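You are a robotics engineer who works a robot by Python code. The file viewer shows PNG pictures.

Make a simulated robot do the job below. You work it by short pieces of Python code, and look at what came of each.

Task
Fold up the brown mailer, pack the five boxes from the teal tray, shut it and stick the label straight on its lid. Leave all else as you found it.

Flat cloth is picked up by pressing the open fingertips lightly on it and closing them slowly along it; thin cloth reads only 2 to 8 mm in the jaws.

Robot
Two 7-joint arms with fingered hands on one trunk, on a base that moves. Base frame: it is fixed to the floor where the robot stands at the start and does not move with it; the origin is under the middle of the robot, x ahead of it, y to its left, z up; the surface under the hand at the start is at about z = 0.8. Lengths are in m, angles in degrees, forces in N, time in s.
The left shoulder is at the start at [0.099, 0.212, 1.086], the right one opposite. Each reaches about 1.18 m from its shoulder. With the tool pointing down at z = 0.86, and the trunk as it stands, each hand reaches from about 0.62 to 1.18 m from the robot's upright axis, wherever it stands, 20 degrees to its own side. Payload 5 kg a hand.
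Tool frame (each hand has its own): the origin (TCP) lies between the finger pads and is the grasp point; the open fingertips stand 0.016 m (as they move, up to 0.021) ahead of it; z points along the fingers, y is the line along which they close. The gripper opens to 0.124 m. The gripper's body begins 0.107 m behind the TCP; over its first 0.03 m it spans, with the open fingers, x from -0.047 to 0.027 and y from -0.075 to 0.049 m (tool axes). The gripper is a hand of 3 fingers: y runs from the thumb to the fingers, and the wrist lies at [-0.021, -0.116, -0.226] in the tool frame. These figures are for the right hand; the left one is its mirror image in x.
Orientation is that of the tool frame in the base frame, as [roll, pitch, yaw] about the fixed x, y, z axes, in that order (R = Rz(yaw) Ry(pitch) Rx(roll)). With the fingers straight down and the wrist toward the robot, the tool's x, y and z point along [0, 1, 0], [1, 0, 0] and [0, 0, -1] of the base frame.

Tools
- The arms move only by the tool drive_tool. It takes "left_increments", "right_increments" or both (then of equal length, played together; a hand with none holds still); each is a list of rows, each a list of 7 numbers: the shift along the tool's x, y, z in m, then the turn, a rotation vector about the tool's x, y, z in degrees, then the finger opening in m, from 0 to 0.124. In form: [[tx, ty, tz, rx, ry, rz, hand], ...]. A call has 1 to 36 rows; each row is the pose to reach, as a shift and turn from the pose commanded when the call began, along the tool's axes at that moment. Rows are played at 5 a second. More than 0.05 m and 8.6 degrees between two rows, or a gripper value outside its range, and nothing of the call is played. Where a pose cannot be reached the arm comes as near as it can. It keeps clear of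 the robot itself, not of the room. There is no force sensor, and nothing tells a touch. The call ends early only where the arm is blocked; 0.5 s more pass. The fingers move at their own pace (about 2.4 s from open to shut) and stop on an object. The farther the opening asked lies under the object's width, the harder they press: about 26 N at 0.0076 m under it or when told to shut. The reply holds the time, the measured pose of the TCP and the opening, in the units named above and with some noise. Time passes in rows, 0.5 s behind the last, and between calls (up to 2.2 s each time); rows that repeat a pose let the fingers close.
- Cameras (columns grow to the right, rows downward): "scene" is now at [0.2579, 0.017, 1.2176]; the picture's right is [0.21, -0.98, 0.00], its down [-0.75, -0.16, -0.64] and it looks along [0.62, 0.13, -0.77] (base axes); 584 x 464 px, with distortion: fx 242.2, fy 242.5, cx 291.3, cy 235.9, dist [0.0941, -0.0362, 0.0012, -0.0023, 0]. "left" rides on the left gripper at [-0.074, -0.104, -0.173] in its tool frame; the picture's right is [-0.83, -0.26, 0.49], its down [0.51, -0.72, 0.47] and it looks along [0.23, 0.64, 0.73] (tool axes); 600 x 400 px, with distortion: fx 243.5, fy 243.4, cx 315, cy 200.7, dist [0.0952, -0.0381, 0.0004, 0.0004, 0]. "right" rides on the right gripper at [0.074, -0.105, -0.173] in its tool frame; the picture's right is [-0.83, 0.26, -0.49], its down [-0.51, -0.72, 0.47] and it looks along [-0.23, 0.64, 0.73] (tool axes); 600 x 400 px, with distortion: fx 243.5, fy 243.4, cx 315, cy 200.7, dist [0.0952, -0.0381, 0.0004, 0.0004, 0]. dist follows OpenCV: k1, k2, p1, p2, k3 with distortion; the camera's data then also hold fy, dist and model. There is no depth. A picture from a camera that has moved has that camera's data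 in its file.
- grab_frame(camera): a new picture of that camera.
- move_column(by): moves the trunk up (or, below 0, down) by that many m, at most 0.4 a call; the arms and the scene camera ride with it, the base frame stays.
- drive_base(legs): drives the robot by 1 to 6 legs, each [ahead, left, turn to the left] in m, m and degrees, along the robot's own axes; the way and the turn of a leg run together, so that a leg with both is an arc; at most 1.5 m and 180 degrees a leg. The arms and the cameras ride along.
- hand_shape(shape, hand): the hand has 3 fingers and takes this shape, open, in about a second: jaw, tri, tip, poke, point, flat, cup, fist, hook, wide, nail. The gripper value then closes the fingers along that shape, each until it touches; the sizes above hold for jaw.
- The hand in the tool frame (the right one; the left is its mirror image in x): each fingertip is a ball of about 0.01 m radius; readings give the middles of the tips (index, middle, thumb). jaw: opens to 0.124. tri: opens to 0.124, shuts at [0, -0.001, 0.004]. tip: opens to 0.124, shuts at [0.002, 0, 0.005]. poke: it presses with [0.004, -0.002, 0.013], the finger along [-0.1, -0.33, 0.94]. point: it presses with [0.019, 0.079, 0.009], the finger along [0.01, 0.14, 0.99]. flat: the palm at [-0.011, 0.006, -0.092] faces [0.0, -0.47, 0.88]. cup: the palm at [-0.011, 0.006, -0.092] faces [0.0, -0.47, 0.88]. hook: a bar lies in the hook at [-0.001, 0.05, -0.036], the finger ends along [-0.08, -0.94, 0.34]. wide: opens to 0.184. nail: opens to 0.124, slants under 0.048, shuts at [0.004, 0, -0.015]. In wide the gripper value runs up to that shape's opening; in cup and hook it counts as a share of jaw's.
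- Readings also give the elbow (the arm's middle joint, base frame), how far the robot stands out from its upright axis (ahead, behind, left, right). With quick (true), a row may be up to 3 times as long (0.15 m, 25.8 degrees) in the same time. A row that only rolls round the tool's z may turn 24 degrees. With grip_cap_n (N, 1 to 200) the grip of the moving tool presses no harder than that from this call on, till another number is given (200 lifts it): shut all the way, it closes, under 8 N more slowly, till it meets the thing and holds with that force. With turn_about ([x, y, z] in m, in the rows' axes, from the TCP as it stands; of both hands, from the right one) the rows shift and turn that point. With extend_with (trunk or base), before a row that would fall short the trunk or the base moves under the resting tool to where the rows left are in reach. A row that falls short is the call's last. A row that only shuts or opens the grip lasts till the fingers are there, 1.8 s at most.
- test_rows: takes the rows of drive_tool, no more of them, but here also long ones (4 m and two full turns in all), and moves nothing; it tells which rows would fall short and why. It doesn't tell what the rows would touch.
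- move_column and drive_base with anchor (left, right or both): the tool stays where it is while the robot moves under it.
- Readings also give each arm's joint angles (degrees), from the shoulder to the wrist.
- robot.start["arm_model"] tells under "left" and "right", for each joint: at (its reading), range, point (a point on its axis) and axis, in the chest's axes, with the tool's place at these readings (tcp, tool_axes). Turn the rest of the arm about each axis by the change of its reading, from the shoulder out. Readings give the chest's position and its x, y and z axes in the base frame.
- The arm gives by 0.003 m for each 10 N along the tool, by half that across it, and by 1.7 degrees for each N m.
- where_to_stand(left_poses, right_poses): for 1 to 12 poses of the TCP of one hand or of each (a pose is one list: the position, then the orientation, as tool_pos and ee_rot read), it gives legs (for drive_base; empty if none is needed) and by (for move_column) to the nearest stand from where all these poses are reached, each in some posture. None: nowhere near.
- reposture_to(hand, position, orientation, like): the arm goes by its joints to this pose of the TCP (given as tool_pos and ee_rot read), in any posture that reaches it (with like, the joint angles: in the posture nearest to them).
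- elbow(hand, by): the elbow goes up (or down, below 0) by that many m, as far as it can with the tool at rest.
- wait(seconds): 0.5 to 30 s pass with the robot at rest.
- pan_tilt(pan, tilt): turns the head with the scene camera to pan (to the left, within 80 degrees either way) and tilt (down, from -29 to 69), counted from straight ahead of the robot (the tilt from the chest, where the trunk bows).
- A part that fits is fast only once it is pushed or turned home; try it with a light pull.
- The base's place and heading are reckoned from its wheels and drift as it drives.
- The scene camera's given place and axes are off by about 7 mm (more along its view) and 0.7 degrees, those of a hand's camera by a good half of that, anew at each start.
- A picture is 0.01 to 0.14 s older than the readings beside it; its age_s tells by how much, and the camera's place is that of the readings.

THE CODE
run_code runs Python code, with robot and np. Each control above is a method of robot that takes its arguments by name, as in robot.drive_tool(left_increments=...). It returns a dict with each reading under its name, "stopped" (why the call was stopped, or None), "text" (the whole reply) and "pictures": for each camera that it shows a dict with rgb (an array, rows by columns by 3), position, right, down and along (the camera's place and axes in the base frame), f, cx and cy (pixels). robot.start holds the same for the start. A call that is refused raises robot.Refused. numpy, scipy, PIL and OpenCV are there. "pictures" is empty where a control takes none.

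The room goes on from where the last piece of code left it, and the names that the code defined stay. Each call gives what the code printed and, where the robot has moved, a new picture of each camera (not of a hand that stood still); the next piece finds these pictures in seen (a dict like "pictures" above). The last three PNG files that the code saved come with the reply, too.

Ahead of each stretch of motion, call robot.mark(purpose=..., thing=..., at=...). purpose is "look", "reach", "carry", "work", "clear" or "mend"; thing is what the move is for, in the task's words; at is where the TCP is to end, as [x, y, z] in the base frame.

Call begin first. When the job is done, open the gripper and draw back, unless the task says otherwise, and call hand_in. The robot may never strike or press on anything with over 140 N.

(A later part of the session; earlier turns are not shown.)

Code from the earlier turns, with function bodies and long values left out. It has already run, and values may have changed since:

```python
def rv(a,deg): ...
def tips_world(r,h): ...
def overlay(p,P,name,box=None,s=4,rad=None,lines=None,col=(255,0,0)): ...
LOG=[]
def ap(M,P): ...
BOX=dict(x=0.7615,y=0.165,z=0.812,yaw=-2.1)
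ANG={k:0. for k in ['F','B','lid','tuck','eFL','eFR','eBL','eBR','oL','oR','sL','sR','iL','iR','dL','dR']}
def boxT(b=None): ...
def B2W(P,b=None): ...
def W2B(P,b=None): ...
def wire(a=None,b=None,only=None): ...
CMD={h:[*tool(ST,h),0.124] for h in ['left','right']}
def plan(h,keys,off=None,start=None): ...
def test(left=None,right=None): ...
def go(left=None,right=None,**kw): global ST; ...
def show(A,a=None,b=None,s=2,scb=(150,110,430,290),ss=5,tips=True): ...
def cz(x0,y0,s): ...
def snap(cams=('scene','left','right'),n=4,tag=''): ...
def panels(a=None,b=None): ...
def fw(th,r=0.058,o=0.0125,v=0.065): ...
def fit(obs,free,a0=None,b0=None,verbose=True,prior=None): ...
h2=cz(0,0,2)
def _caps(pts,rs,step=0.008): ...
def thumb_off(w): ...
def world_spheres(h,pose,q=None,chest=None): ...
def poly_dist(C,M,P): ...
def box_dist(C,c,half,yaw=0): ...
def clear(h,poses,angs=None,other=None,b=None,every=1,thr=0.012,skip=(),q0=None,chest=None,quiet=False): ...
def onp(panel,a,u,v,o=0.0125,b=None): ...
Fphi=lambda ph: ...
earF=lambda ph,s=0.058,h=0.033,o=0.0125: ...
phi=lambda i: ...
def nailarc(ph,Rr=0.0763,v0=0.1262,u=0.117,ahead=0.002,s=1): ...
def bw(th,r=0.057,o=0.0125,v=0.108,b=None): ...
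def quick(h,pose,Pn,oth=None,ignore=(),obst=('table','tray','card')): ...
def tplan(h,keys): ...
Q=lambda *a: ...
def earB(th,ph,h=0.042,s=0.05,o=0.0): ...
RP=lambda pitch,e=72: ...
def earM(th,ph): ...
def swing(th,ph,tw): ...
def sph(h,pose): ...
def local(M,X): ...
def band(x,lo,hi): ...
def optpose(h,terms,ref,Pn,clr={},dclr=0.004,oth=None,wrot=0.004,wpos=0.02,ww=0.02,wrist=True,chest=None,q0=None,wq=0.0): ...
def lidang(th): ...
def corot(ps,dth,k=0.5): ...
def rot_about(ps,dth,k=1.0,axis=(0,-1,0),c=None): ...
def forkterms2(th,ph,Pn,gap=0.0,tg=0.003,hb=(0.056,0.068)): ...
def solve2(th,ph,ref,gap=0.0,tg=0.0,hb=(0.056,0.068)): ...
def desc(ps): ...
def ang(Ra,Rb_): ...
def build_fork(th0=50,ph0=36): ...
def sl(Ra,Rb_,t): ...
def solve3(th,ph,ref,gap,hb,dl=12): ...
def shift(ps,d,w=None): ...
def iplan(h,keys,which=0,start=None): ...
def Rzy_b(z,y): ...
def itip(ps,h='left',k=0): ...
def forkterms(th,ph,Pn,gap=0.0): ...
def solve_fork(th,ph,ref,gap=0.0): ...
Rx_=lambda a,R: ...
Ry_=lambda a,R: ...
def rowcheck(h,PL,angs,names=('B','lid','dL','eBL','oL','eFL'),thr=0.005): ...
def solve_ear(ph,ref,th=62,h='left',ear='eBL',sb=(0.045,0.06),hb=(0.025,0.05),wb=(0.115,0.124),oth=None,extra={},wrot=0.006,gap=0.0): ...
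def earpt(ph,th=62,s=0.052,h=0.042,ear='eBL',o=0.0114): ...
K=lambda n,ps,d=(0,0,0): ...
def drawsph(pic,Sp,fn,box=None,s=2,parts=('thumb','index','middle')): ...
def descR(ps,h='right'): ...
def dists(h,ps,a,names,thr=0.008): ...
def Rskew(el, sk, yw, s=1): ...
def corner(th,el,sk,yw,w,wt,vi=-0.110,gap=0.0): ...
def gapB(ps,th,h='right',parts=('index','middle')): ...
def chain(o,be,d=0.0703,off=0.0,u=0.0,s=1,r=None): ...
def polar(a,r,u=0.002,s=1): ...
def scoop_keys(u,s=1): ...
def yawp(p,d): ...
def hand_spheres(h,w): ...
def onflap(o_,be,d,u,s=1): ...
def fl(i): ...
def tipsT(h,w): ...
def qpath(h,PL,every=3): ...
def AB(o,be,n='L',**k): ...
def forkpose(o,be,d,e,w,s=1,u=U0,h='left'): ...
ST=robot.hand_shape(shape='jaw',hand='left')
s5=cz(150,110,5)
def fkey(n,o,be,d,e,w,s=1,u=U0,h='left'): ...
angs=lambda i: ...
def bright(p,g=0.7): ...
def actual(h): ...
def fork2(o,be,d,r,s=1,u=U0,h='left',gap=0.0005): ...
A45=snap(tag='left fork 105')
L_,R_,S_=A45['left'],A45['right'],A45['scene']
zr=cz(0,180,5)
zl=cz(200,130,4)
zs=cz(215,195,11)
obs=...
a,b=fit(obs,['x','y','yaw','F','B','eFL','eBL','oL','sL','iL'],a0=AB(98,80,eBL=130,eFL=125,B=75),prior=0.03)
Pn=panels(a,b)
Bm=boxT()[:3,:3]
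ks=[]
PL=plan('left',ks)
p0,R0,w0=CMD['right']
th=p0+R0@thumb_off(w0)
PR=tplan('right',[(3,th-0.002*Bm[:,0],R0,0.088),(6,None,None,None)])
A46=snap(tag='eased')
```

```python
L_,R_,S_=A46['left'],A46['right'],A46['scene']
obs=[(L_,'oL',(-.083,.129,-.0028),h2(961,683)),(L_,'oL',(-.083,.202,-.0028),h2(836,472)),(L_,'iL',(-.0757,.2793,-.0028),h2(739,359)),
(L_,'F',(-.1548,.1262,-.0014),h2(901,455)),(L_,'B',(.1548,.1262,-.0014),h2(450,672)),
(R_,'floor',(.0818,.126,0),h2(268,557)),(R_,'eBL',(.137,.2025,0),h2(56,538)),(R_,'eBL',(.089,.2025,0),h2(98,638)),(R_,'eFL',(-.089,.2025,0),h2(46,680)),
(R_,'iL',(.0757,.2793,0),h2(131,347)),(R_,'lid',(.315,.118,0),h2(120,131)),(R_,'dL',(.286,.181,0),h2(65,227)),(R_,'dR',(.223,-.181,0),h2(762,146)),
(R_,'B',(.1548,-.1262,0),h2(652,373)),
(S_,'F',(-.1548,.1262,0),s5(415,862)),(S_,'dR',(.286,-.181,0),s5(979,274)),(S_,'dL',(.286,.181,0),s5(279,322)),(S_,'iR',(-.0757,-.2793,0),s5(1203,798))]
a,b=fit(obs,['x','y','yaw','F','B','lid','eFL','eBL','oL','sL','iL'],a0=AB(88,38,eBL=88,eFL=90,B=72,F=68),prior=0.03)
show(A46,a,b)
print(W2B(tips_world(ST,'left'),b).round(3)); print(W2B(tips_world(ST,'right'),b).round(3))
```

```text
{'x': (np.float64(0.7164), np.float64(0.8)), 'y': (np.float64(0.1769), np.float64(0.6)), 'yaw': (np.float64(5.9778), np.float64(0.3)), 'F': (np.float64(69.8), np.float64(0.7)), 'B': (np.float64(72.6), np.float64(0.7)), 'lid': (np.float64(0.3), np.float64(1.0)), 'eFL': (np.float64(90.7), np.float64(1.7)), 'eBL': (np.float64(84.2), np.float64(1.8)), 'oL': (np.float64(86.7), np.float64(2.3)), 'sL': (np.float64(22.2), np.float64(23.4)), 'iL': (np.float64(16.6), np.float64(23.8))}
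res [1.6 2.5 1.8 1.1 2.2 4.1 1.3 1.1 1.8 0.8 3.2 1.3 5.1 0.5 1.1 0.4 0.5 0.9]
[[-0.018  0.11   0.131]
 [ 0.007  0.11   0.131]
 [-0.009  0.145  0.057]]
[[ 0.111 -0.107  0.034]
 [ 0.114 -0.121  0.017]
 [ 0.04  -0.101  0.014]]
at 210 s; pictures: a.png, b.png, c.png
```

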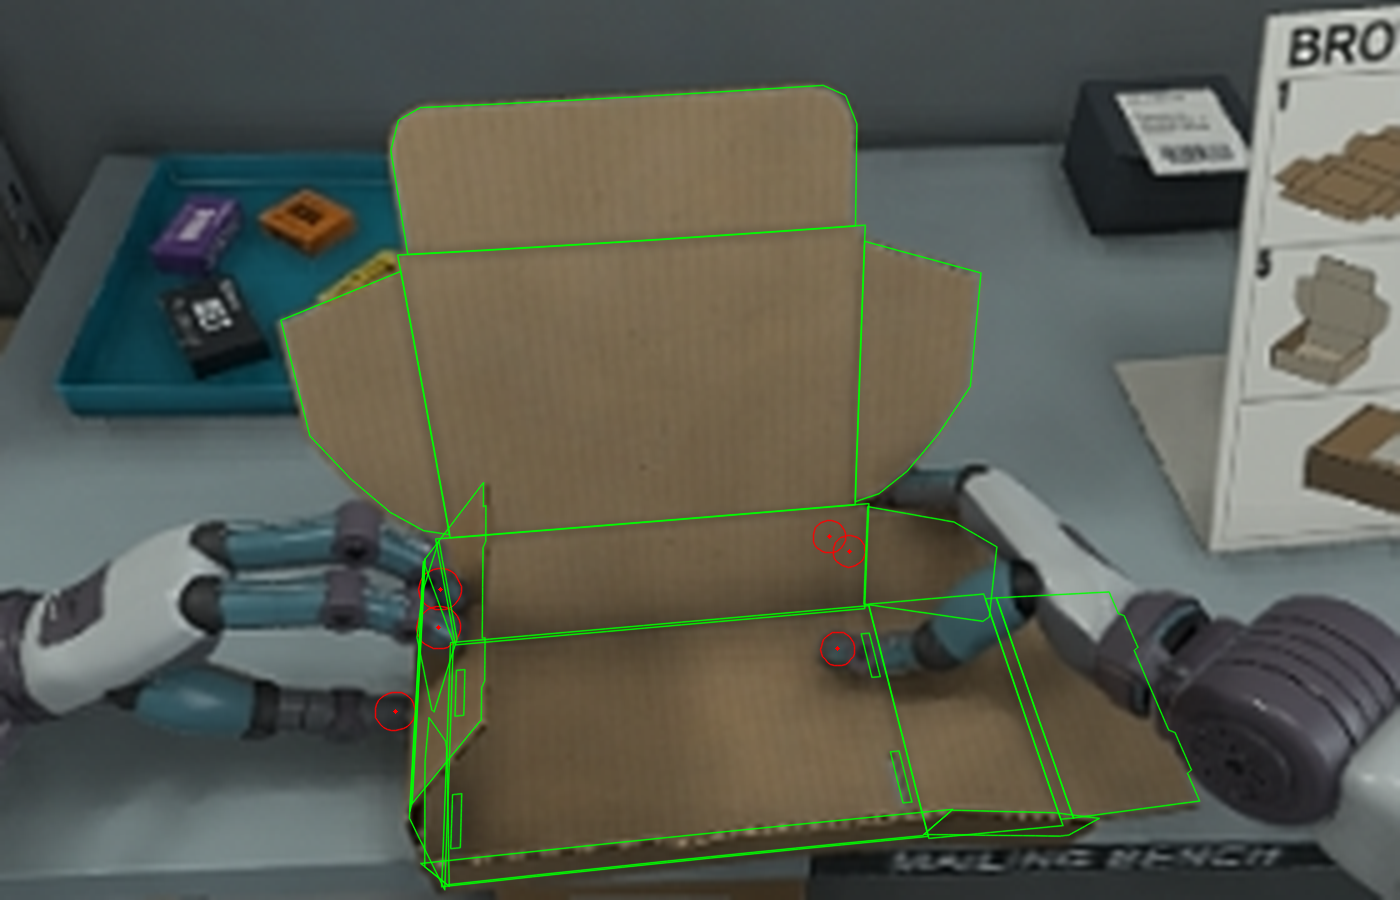

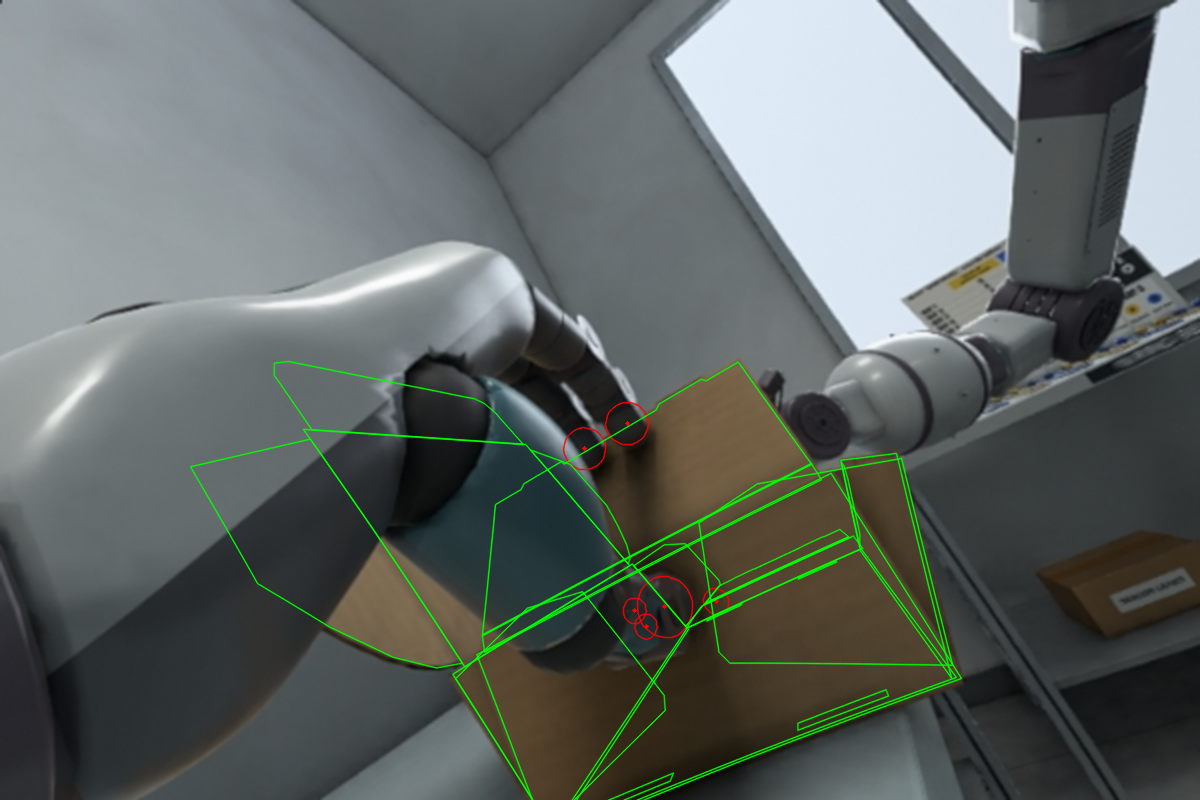

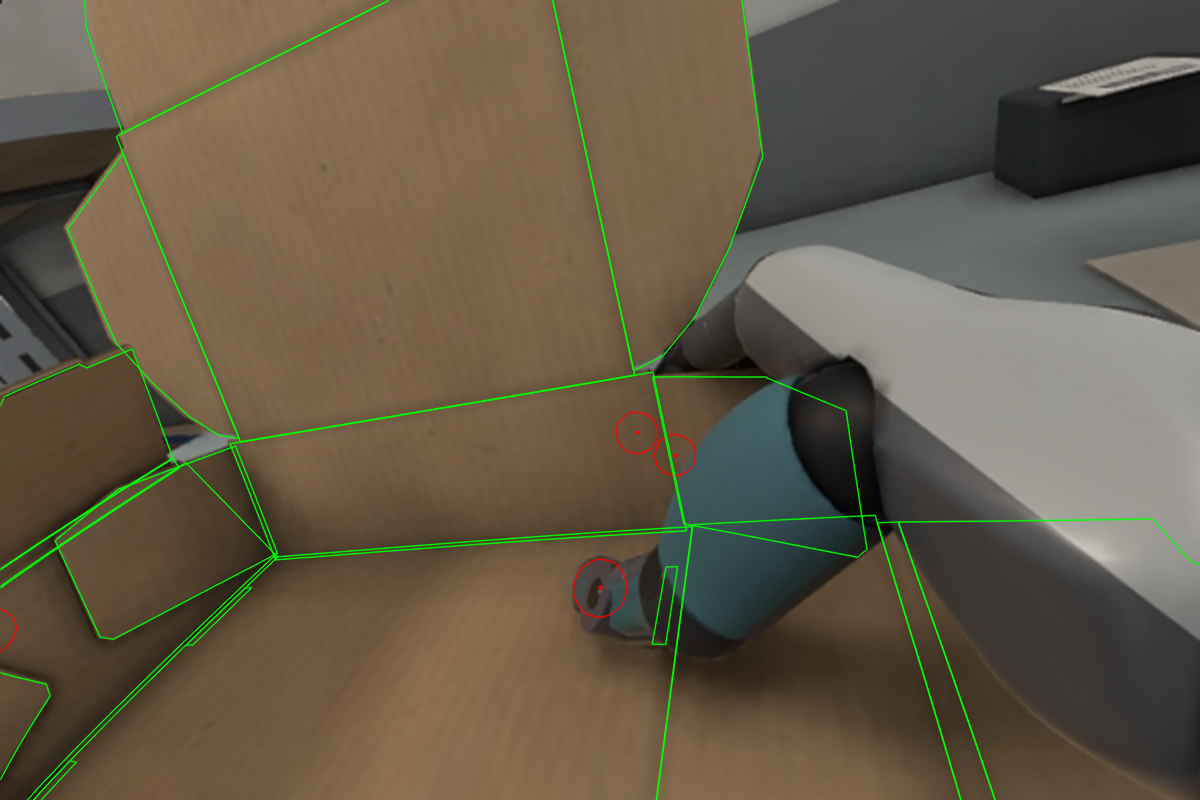

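```python
BOX.update({k:float(b[k]) for k in('x','y','yaw')}); Bm=boxT()[:3,:3]
ANG.update({k:float(a[k]) for k in('F','B','lid','eFL','eBL','oL','sL','iL')})
p0,R0,w0=CMD['right']; th=p0+R0@thumb_off(w0)
PR=tplan('right',[(5,th+[0,0,-0.0005],rv(Bm[:,1],-2)@R0,0.071),(2,None,None,None)])
print(W2B(PR[-1][0]-CMD['right'][0]+B2W([0,0,0])).round(4))
robot.mark(purpose='work',thing='back wall of the mailer',at=PR[-1][0].tolist())
go(right=PR)
A47=snap(tag='back wall up')
show(A47,dict(B=88,eBL=90))
print(W2B(tips_world(ST,'left')).round(3)); print(W2B(tips_world(ST,'right')).round(3))
```

```text
[-0.0087  0.0008 -0.0008]
left pos [0.6944 0.3048 0.8984] err mm [1.2 0.9 2.2] rot err [-0.2  0.3  0.1] w 0.0602 jaw q [ 59.  61. -57. 100.  -3.  56.  63.] elb [0.33 0.77 1.02]
right pos [0.7898 0.0761 0.8271] err mm [2.1 0.9 7.5] rot err [ 1.5  1.  -0.6] w 0.0744 jaw q [ 42.  47. -37. 113.  42. -21.  59.] elb [ 0.29 -0.38  0.91]
t 212.4 stopped None
["right joints allow a turn about the tool's z of: [140.0, -320.0]"]
[[-0.018  0.108  0.13 ]
 [ 0.007  0.108  0.13 ]
 [-0.007  0.145  0.057]]
[[ 0.106 -0.106  0.039]
 [ 0.109 -0.119  0.022]
 [ 0.019 -0.095  0.013]]
at 212 s; pictures: scene, right, a.png, b.png, c.png
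```

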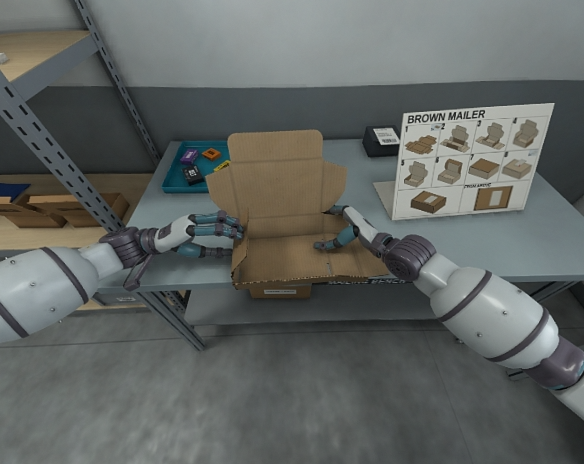

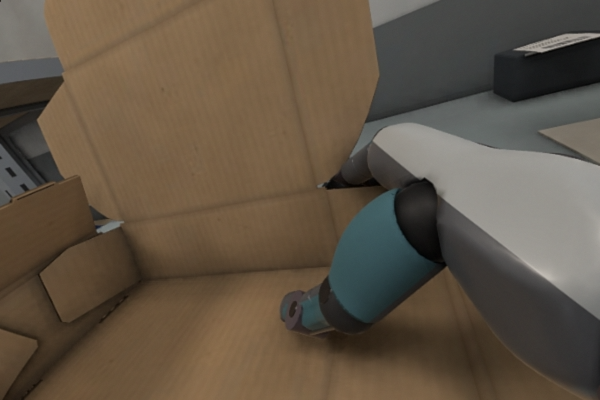

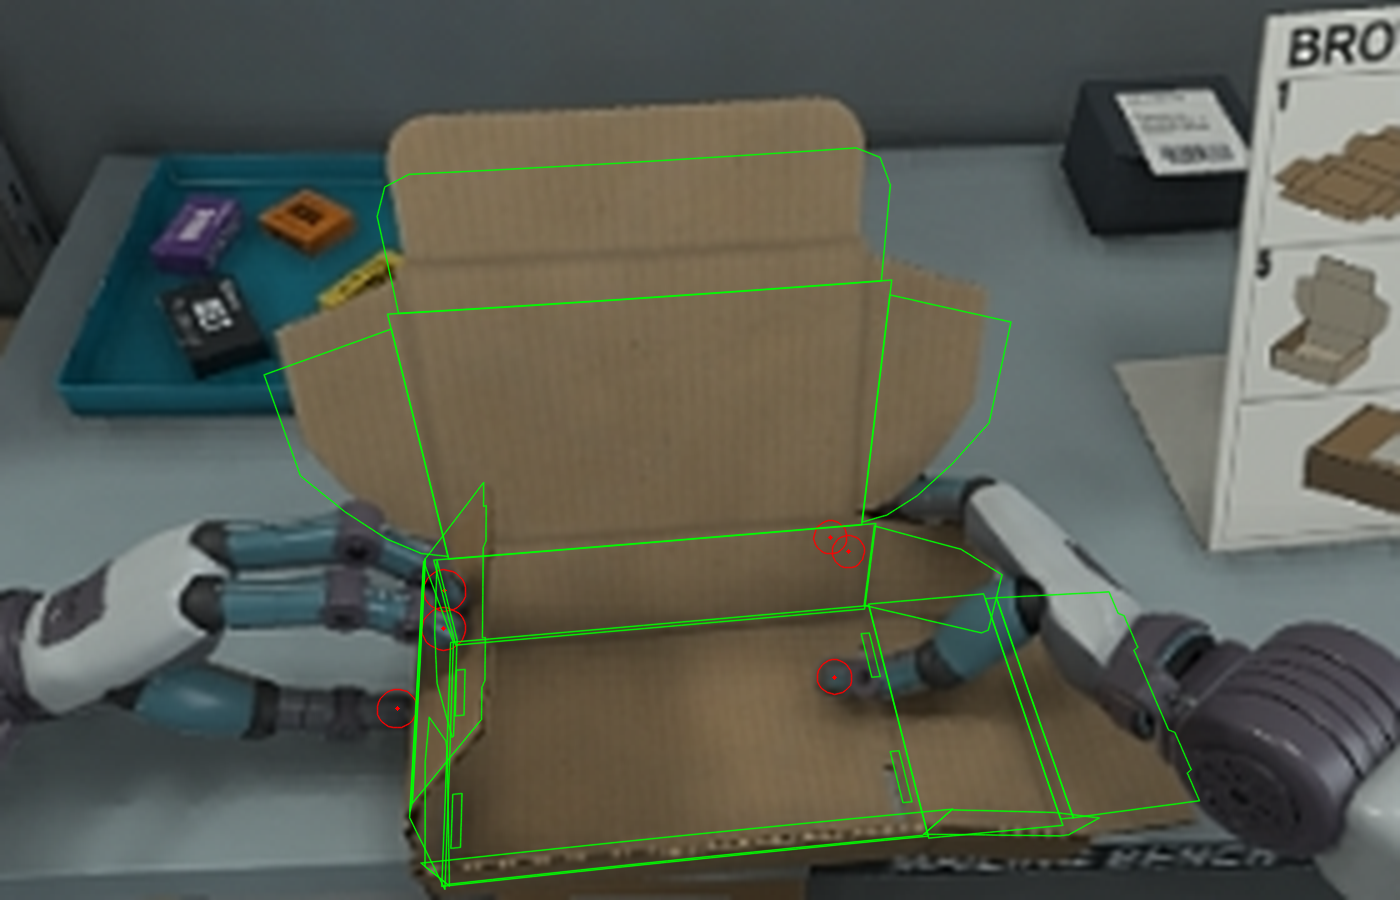

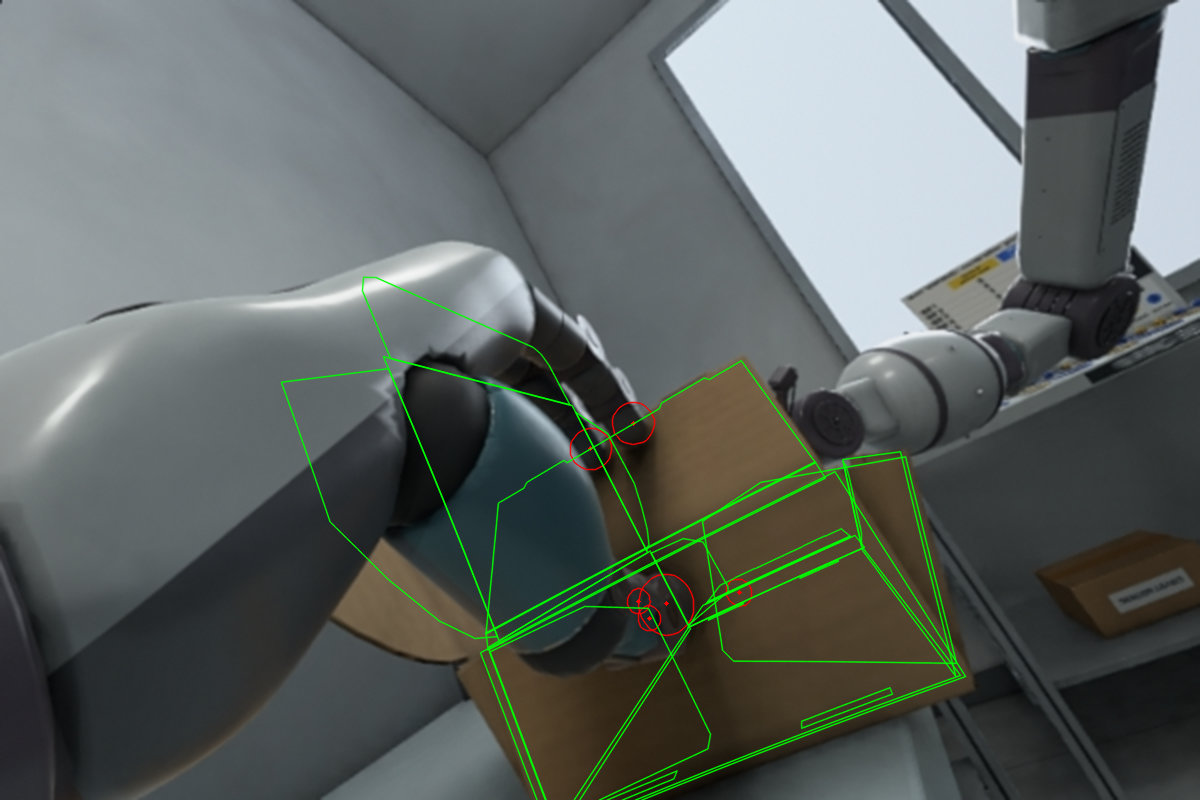

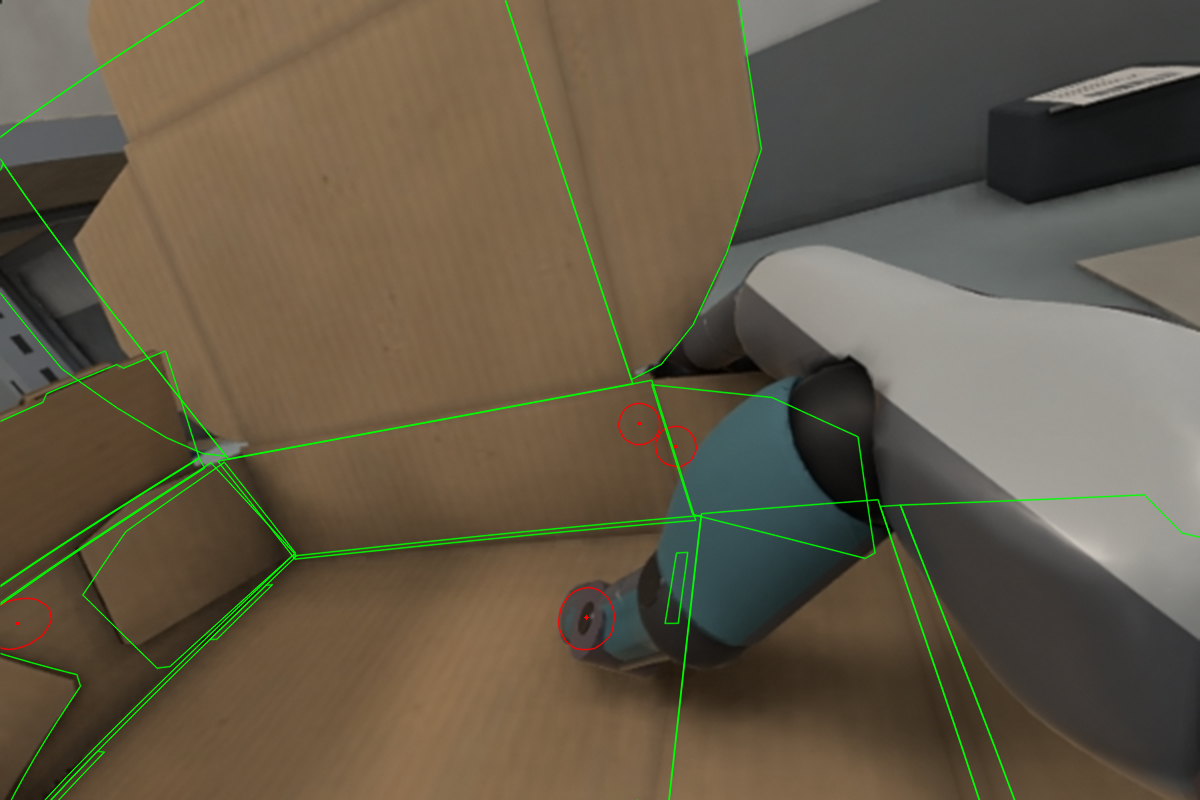

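```python
r=robot.grab_frame(camera='right'); print({k:v for k,v in r.items() if k not in('pictures','text')}); print(r['text'][:600])
A48=snap(tag='settled?')
overlay(A48['right'],tips_world(ST,'right'),'c.png',None,2,0.01)
print([ (L['tag'],L['st']['right_width'],L['st']['time_s']) for L in LOG[-16:]])
```

```text
{'stopped': None, 'taken': ''}
taken
[('again', 0.0789, 164.3), ('left flap lifted', 0.0805, 169.1), ('left flap lift 2', 0.081, 172.9), ('left flap lift 3', 0.0812, 174.6), ('left flap scoop', 0.0813, 179.6), ('left flap lift 4', 0.0813, 185.2), ('turned for overhang', 0.0825, 189.5), ('hook lift', 0.0825, 194.1), ('curled', 0.0823, 195.9), ('resume', 0.0823, 195.9), ('left jaw, flap released', 0.0818, 199.6), ('left fork 50', 0.0815, 205.6), ('left fork 105', 0.0773, 208.0), ('eased', 0.0581, 210.3), ('back wall up', 0.0744, 212.4), ('settled?', 0.0744, 212.4)]
at 212 s; pictures: c.png
```

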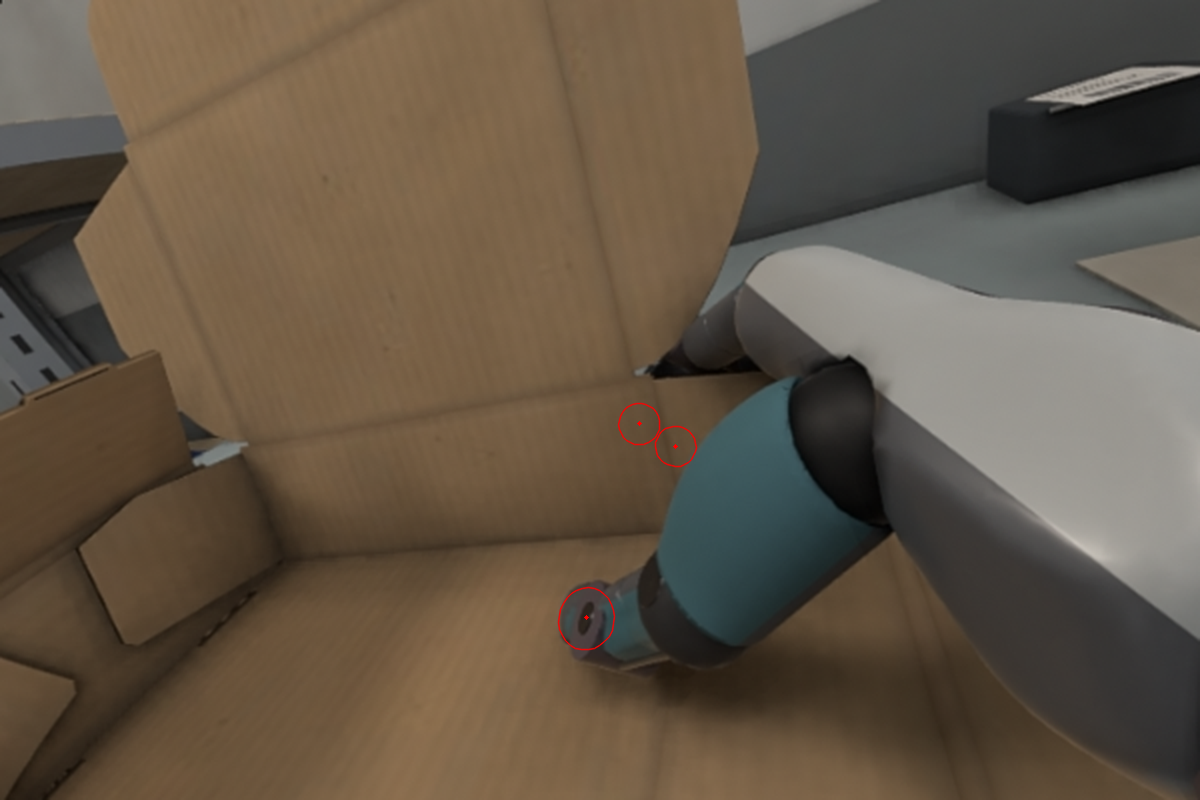

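```python
L_,R_,S_=A47['left'],A47['right'],A47['scene']
obs=[(L_,'oL',(-.083,.129,-.0028),h2(974,688)),(L_,'oL',(-.083,.202,-.0028),h2(845,473)),(L_,'iL',(-.0757,.2793,-.0028),h2(745,356)),
(L_,'F',(-.1548,.1262,-.0014),h2(911,455)),(L_,'B',(.1548,.1262,-.0014),h2(456,668)),
(R_,'floor',(.0818,.126,0),h2(283,561)),(R_,'eBL',(.137,.2025,0),h2(81,548)),(R_,'eBL',(.089,.2025,0),h2(126,642)),(R_,'eFL',(-.089,.2025,0),h2(73,680)),
(R_,'iL',(.0757,.2793,0),h2(158,352)),(R_,'lid',(.315,.118,0),h2(125,146)),(R_,'dL',(.286,.181,0),h2(75,240)),(R_,'dR',(.223,-.181,0),h2(758,150)),
(R_,'B',(.1548,-.1262,0),h2(652,377)),
(S_,'F',(-.1548,.1262,0),s5(411,870)),(S_,'dR',(.286,-.181,0),s5(987,289)),(S_,'dL',(.286,.181,0),s5(277,330)),(S_,'floor',(-.0265,-.1225,0),s5(887,768))]
a,b=fit(obs,['x','y','yaw','F','B','lid','eFL','eBL','oL','sL','iL'],prior=0.03)
print(W2B(tips_world(ST,'left'),b).round(3)); print(W2B(tips_world(ST,'right'),b).round(3))
BOX.update({k:float(b[k]) for k in('x','y','yaw')}); Bm=boxT()[:3,:3]
ANG.update({k:float(a[k]) for k in('F','B','lid','eFL','eBL','oL','sL','iL')})
p0,R0,w0=actual('right')
for w in (0.0744,0.05,0.04,0.03):
    ps=[p0-[0,0,min(0.004,(0.0744-w)*0.13)],R0,w]; T=W2B(tipsT('right',w)@R0.T+ps[0])
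    for B in (73,82,90):
        print(w,B,T[0].round(3),T[2].round(3),dists('right',ps,dict(B=B),['B','lid','dR','eBR'],0.004))
```

```text
{'x': (np.float64(0.7114), np.float64(0.8)), 'y': (np.float64(0.1805), np.float64(0.6)), 'yaw': (np.float64(4.6492), np.float64(0.3)), 'F': (np.float64(70.3), np.float64(0.6)), 'B': (np.float64(75.3), np.float64(0.5)), 'lid': (np.float64(-0.3), np.float64(0.9)), 'eFL': (np.float64(94.0), np.float64(1.8)), 'eBL': (np.float64(87.6), np.float64(1.4)), 'oL': (np.float64(83.8), np.float64(2.9)), 'sL': (np.float64(31.9), np.float64(23.7)), 'iL': (np.float64(11.7), np.float64(25.2))}
res [3.  1.9 0.9 3.1 1.9 4.  0.6 0.9 0.5 3.2 2.3 1.3 4.2 0.6 1.2 0.2 0.7 1.2]
[[-0.016  0.103  0.13 ]
 [ 0.009  0.104  0.13 ]
 [-0.006  0.14   0.057]]
[[ 0.113 -0.108  0.039]
 [ 0.116 -0.121  0.022]
 [ 0.026 -0.099  0.013]]
0.0744 73 [ 0.115 -0.107  0.04 ] [ 0.025 -0.101  0.01 ] {'in-B': 2, 'in-dR': -1, 'in-eBR': 1, 'pa-eBR': 4, 'th-table': 2}
0.0744 82 [ 0.115 -0.107  0.04 ] [ 0.025 -0.101  0.01 ] {'th-table': 2}
0.0744 90 [ 0.115 -0.107  0.04 ] [ 0.025 -0.101  0.01 ] {'th-table': 2}
0.05 73 [ 0.103 -0.106  0.034] [ 0.037 -0.103  0.01 ] {'in-B': -4, 'in-dR': 2, 'in-eBR': -4, 'pa-eBR': 3, 'th-table': 2}
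0.05 82 [ 0.103 -0.106  0.034] [ 0.037 -0.103  0.01 ] {'th-table': 2}
0.05 90 [ 0.103 -0.106  0.034] [ 0.037 -0.103  0.01 ] {'th-table': 2}
0.04 73 [ 0.098 -0.105  0.032] [ 0.042 -0.103  0.01 ] {'in-B': -7, 'in-dR': 3, 'in-eBR': -7, 'mi-B': 4, 'pa-eBR': 2, 'th-table': 3}
0.04 82 [ 0.098 -0.105  0.032] [ 0.042 -0.103  0.01 ] {'in-B': 1, 'in-eBR': 2, 'th-table': 3}
0.04 90 [ 0.098 -0.105  0.032] [ 0.042 -0.103  0.01 ] {'th-table': 3}
0.03 73 [ 0.094 -0.105  0.031] [ 0.046 -0.104  0.012] {'in-B': -10, 'in-dR': 3, 'in-eBR': -10, 'mi-B': -1, 'mi-eBR': 1, 'pa-eBR': 2, 'th-table': 4}
0.03 82 [ 0.094 -0.105  0.031] [ 0.046 -0.104  0.012] {'in-B': -4, 'in-eBR': -1, 'mi-B': 2, 'mi-eBR': 3, 'th-table': 4}
0.03 90 [ 0.094 -0.105  0.031] [ 0.046 -0.104  0.012] {'in-B': 1, 'mi-B': 4, 'th-table': 4}
at 212 s; pictures: none, as the robot has not moved
```

```python
PR=plan('right',[(5,None,None,0.036),(1,None,None,None)])
go(right=PR)
A49=snap(tag='back wall up 2')
show(A49,dict(B=88,eBL=90,oL=89,sL=19,iL=19))
print(W2B(tips_world(ST,'left')).round(3)); print(W2B(tips_world(ST,'right')).round(3))
```

```text
left pos [0.6948 0.305  0.8982] err mm [1.6 1.1 2. ] rot err [-0.2  0.3  0. ] w 0.0607 jaw q [ 59.  61. -57. 100.  -3.  56.  63.] elb [0.33 0.77 1.02]
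right pos [0.7901 0.075  0.8233] err mm [ 2.4 -0.2  3.7] rot err [ 0.7  0.3 -0.3] w 0.0361 jaw q [ 42.  47. -37. 113.  42. -20.  58.] elb [ 0.29 -0.38  0.91]
t 215.3 stopped None
["right joints allow a turn about the tool's z of: [140.0, -320.0]"]
[[-0.016  0.104  0.13 ]
 [ 0.009  0.104  0.13 ]
 [-0.007  0.139  0.057]]
[[ 0.096 -0.105  0.032]
 [ 0.1   -0.121  0.013]
 [ 0.046 -0.104  0.014]]
at 215 s; pictures: scene, right, a.png, b.png, c.png
```

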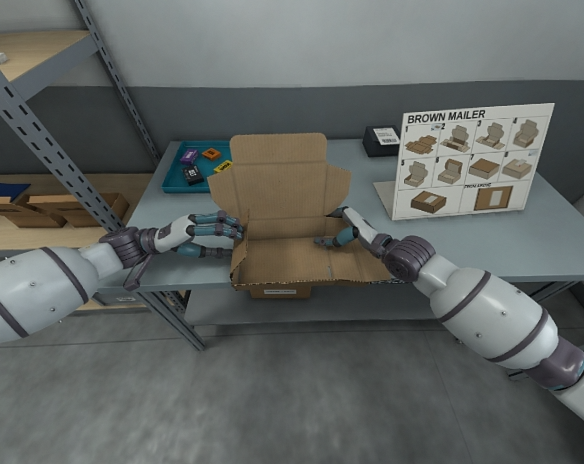

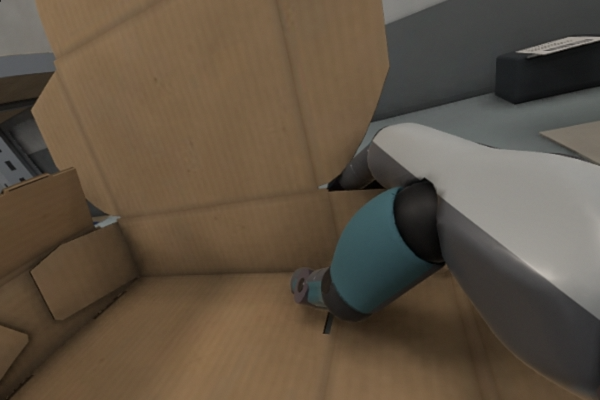

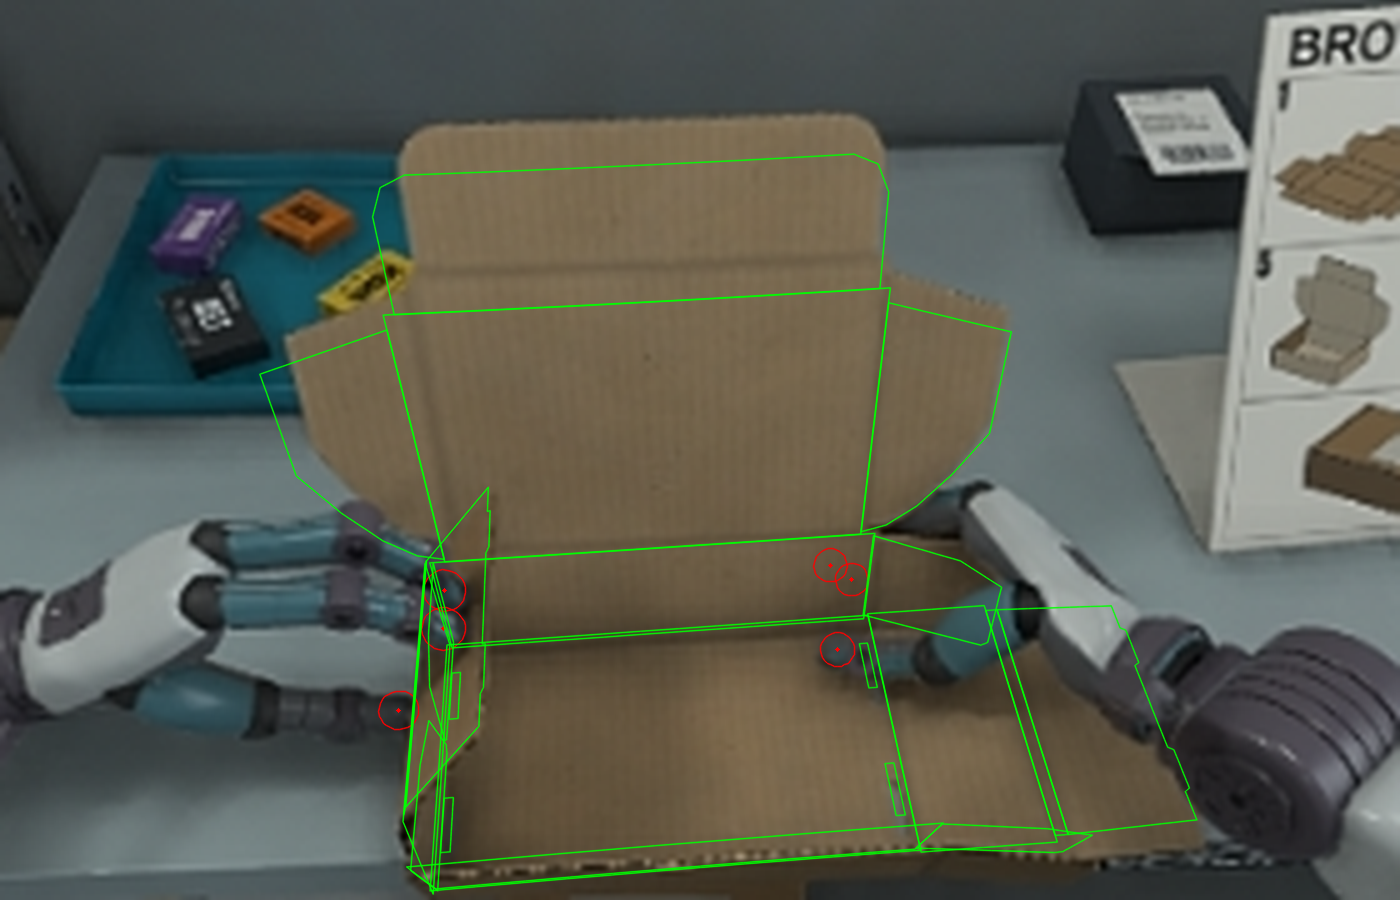

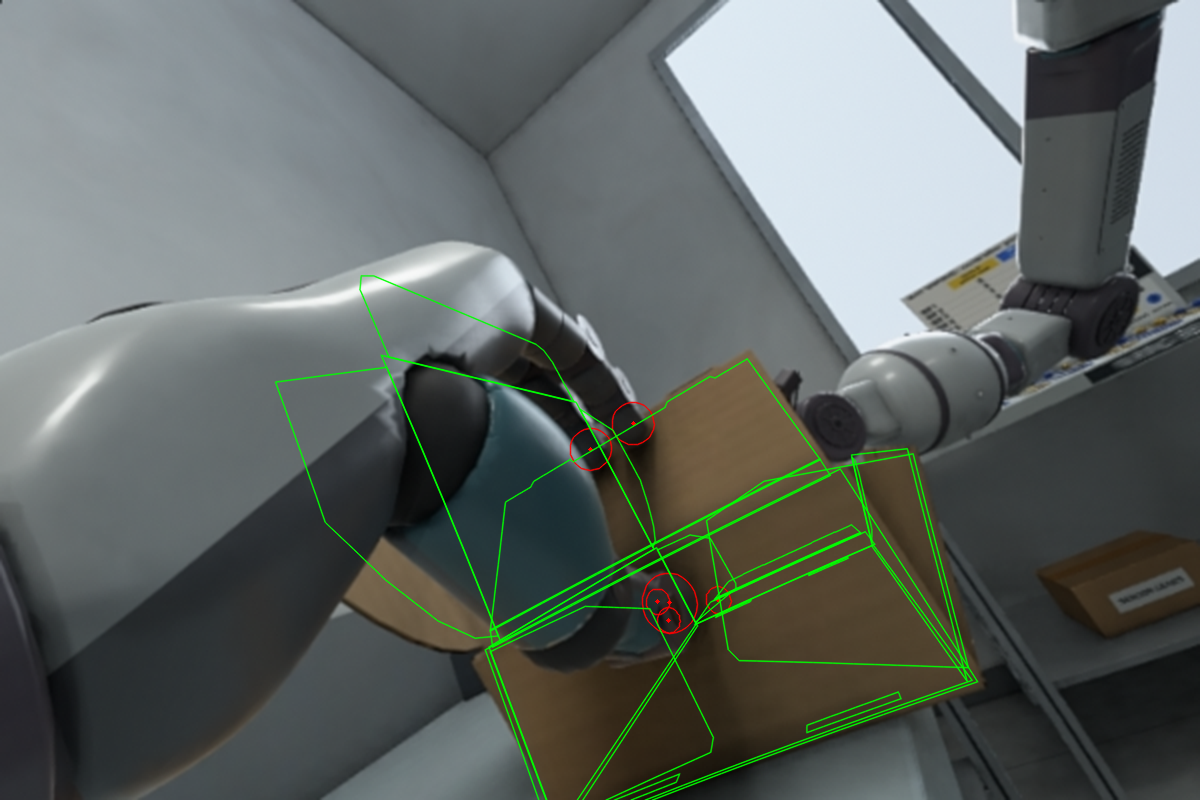

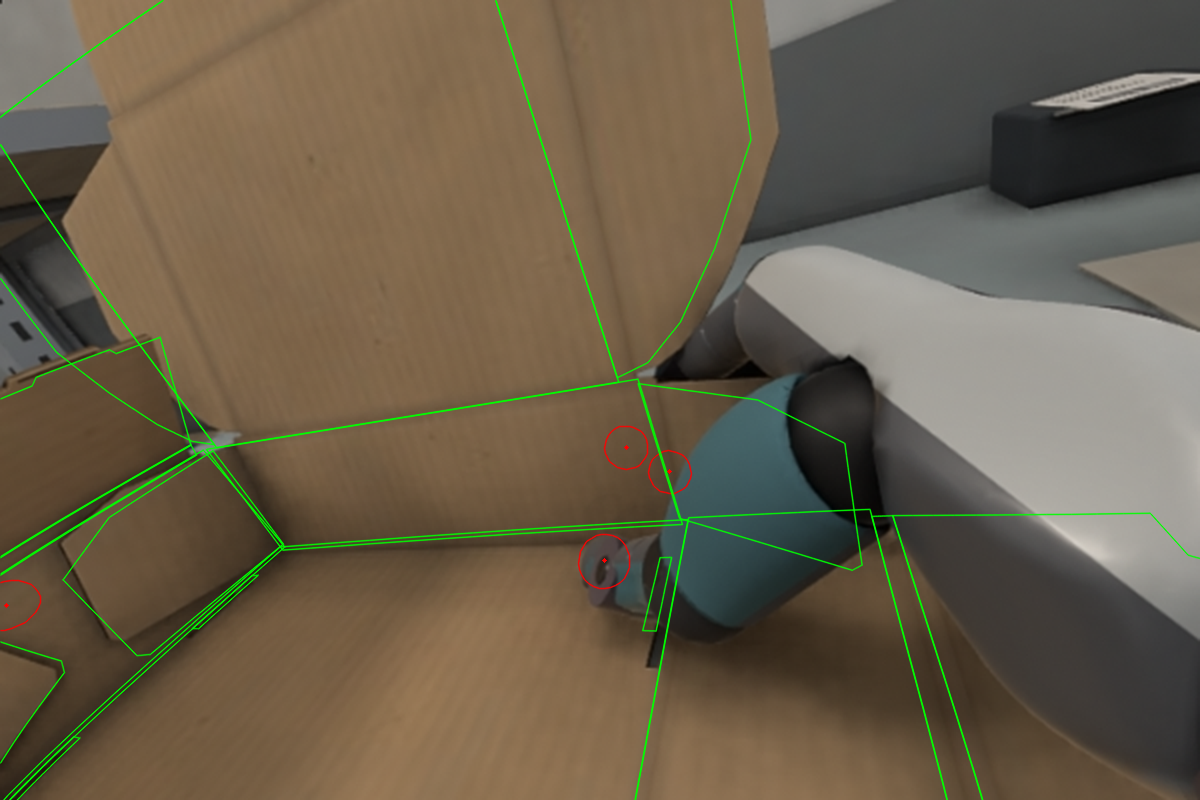

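```python
L_,R_,S_=A49['left'],A49['right'],A49['scene']
overlay(bright(S_),None,'a.png',(305,190,405,290),10)
overlay(bright(R_,0.6),None,'c.png',(280,120,500,350),5)
overlay(bright(R_,0.6),None,'b.png',(0,160,180,400),5)
```

```text
at 215 s; pictures: a.png, c.png, b.png
```

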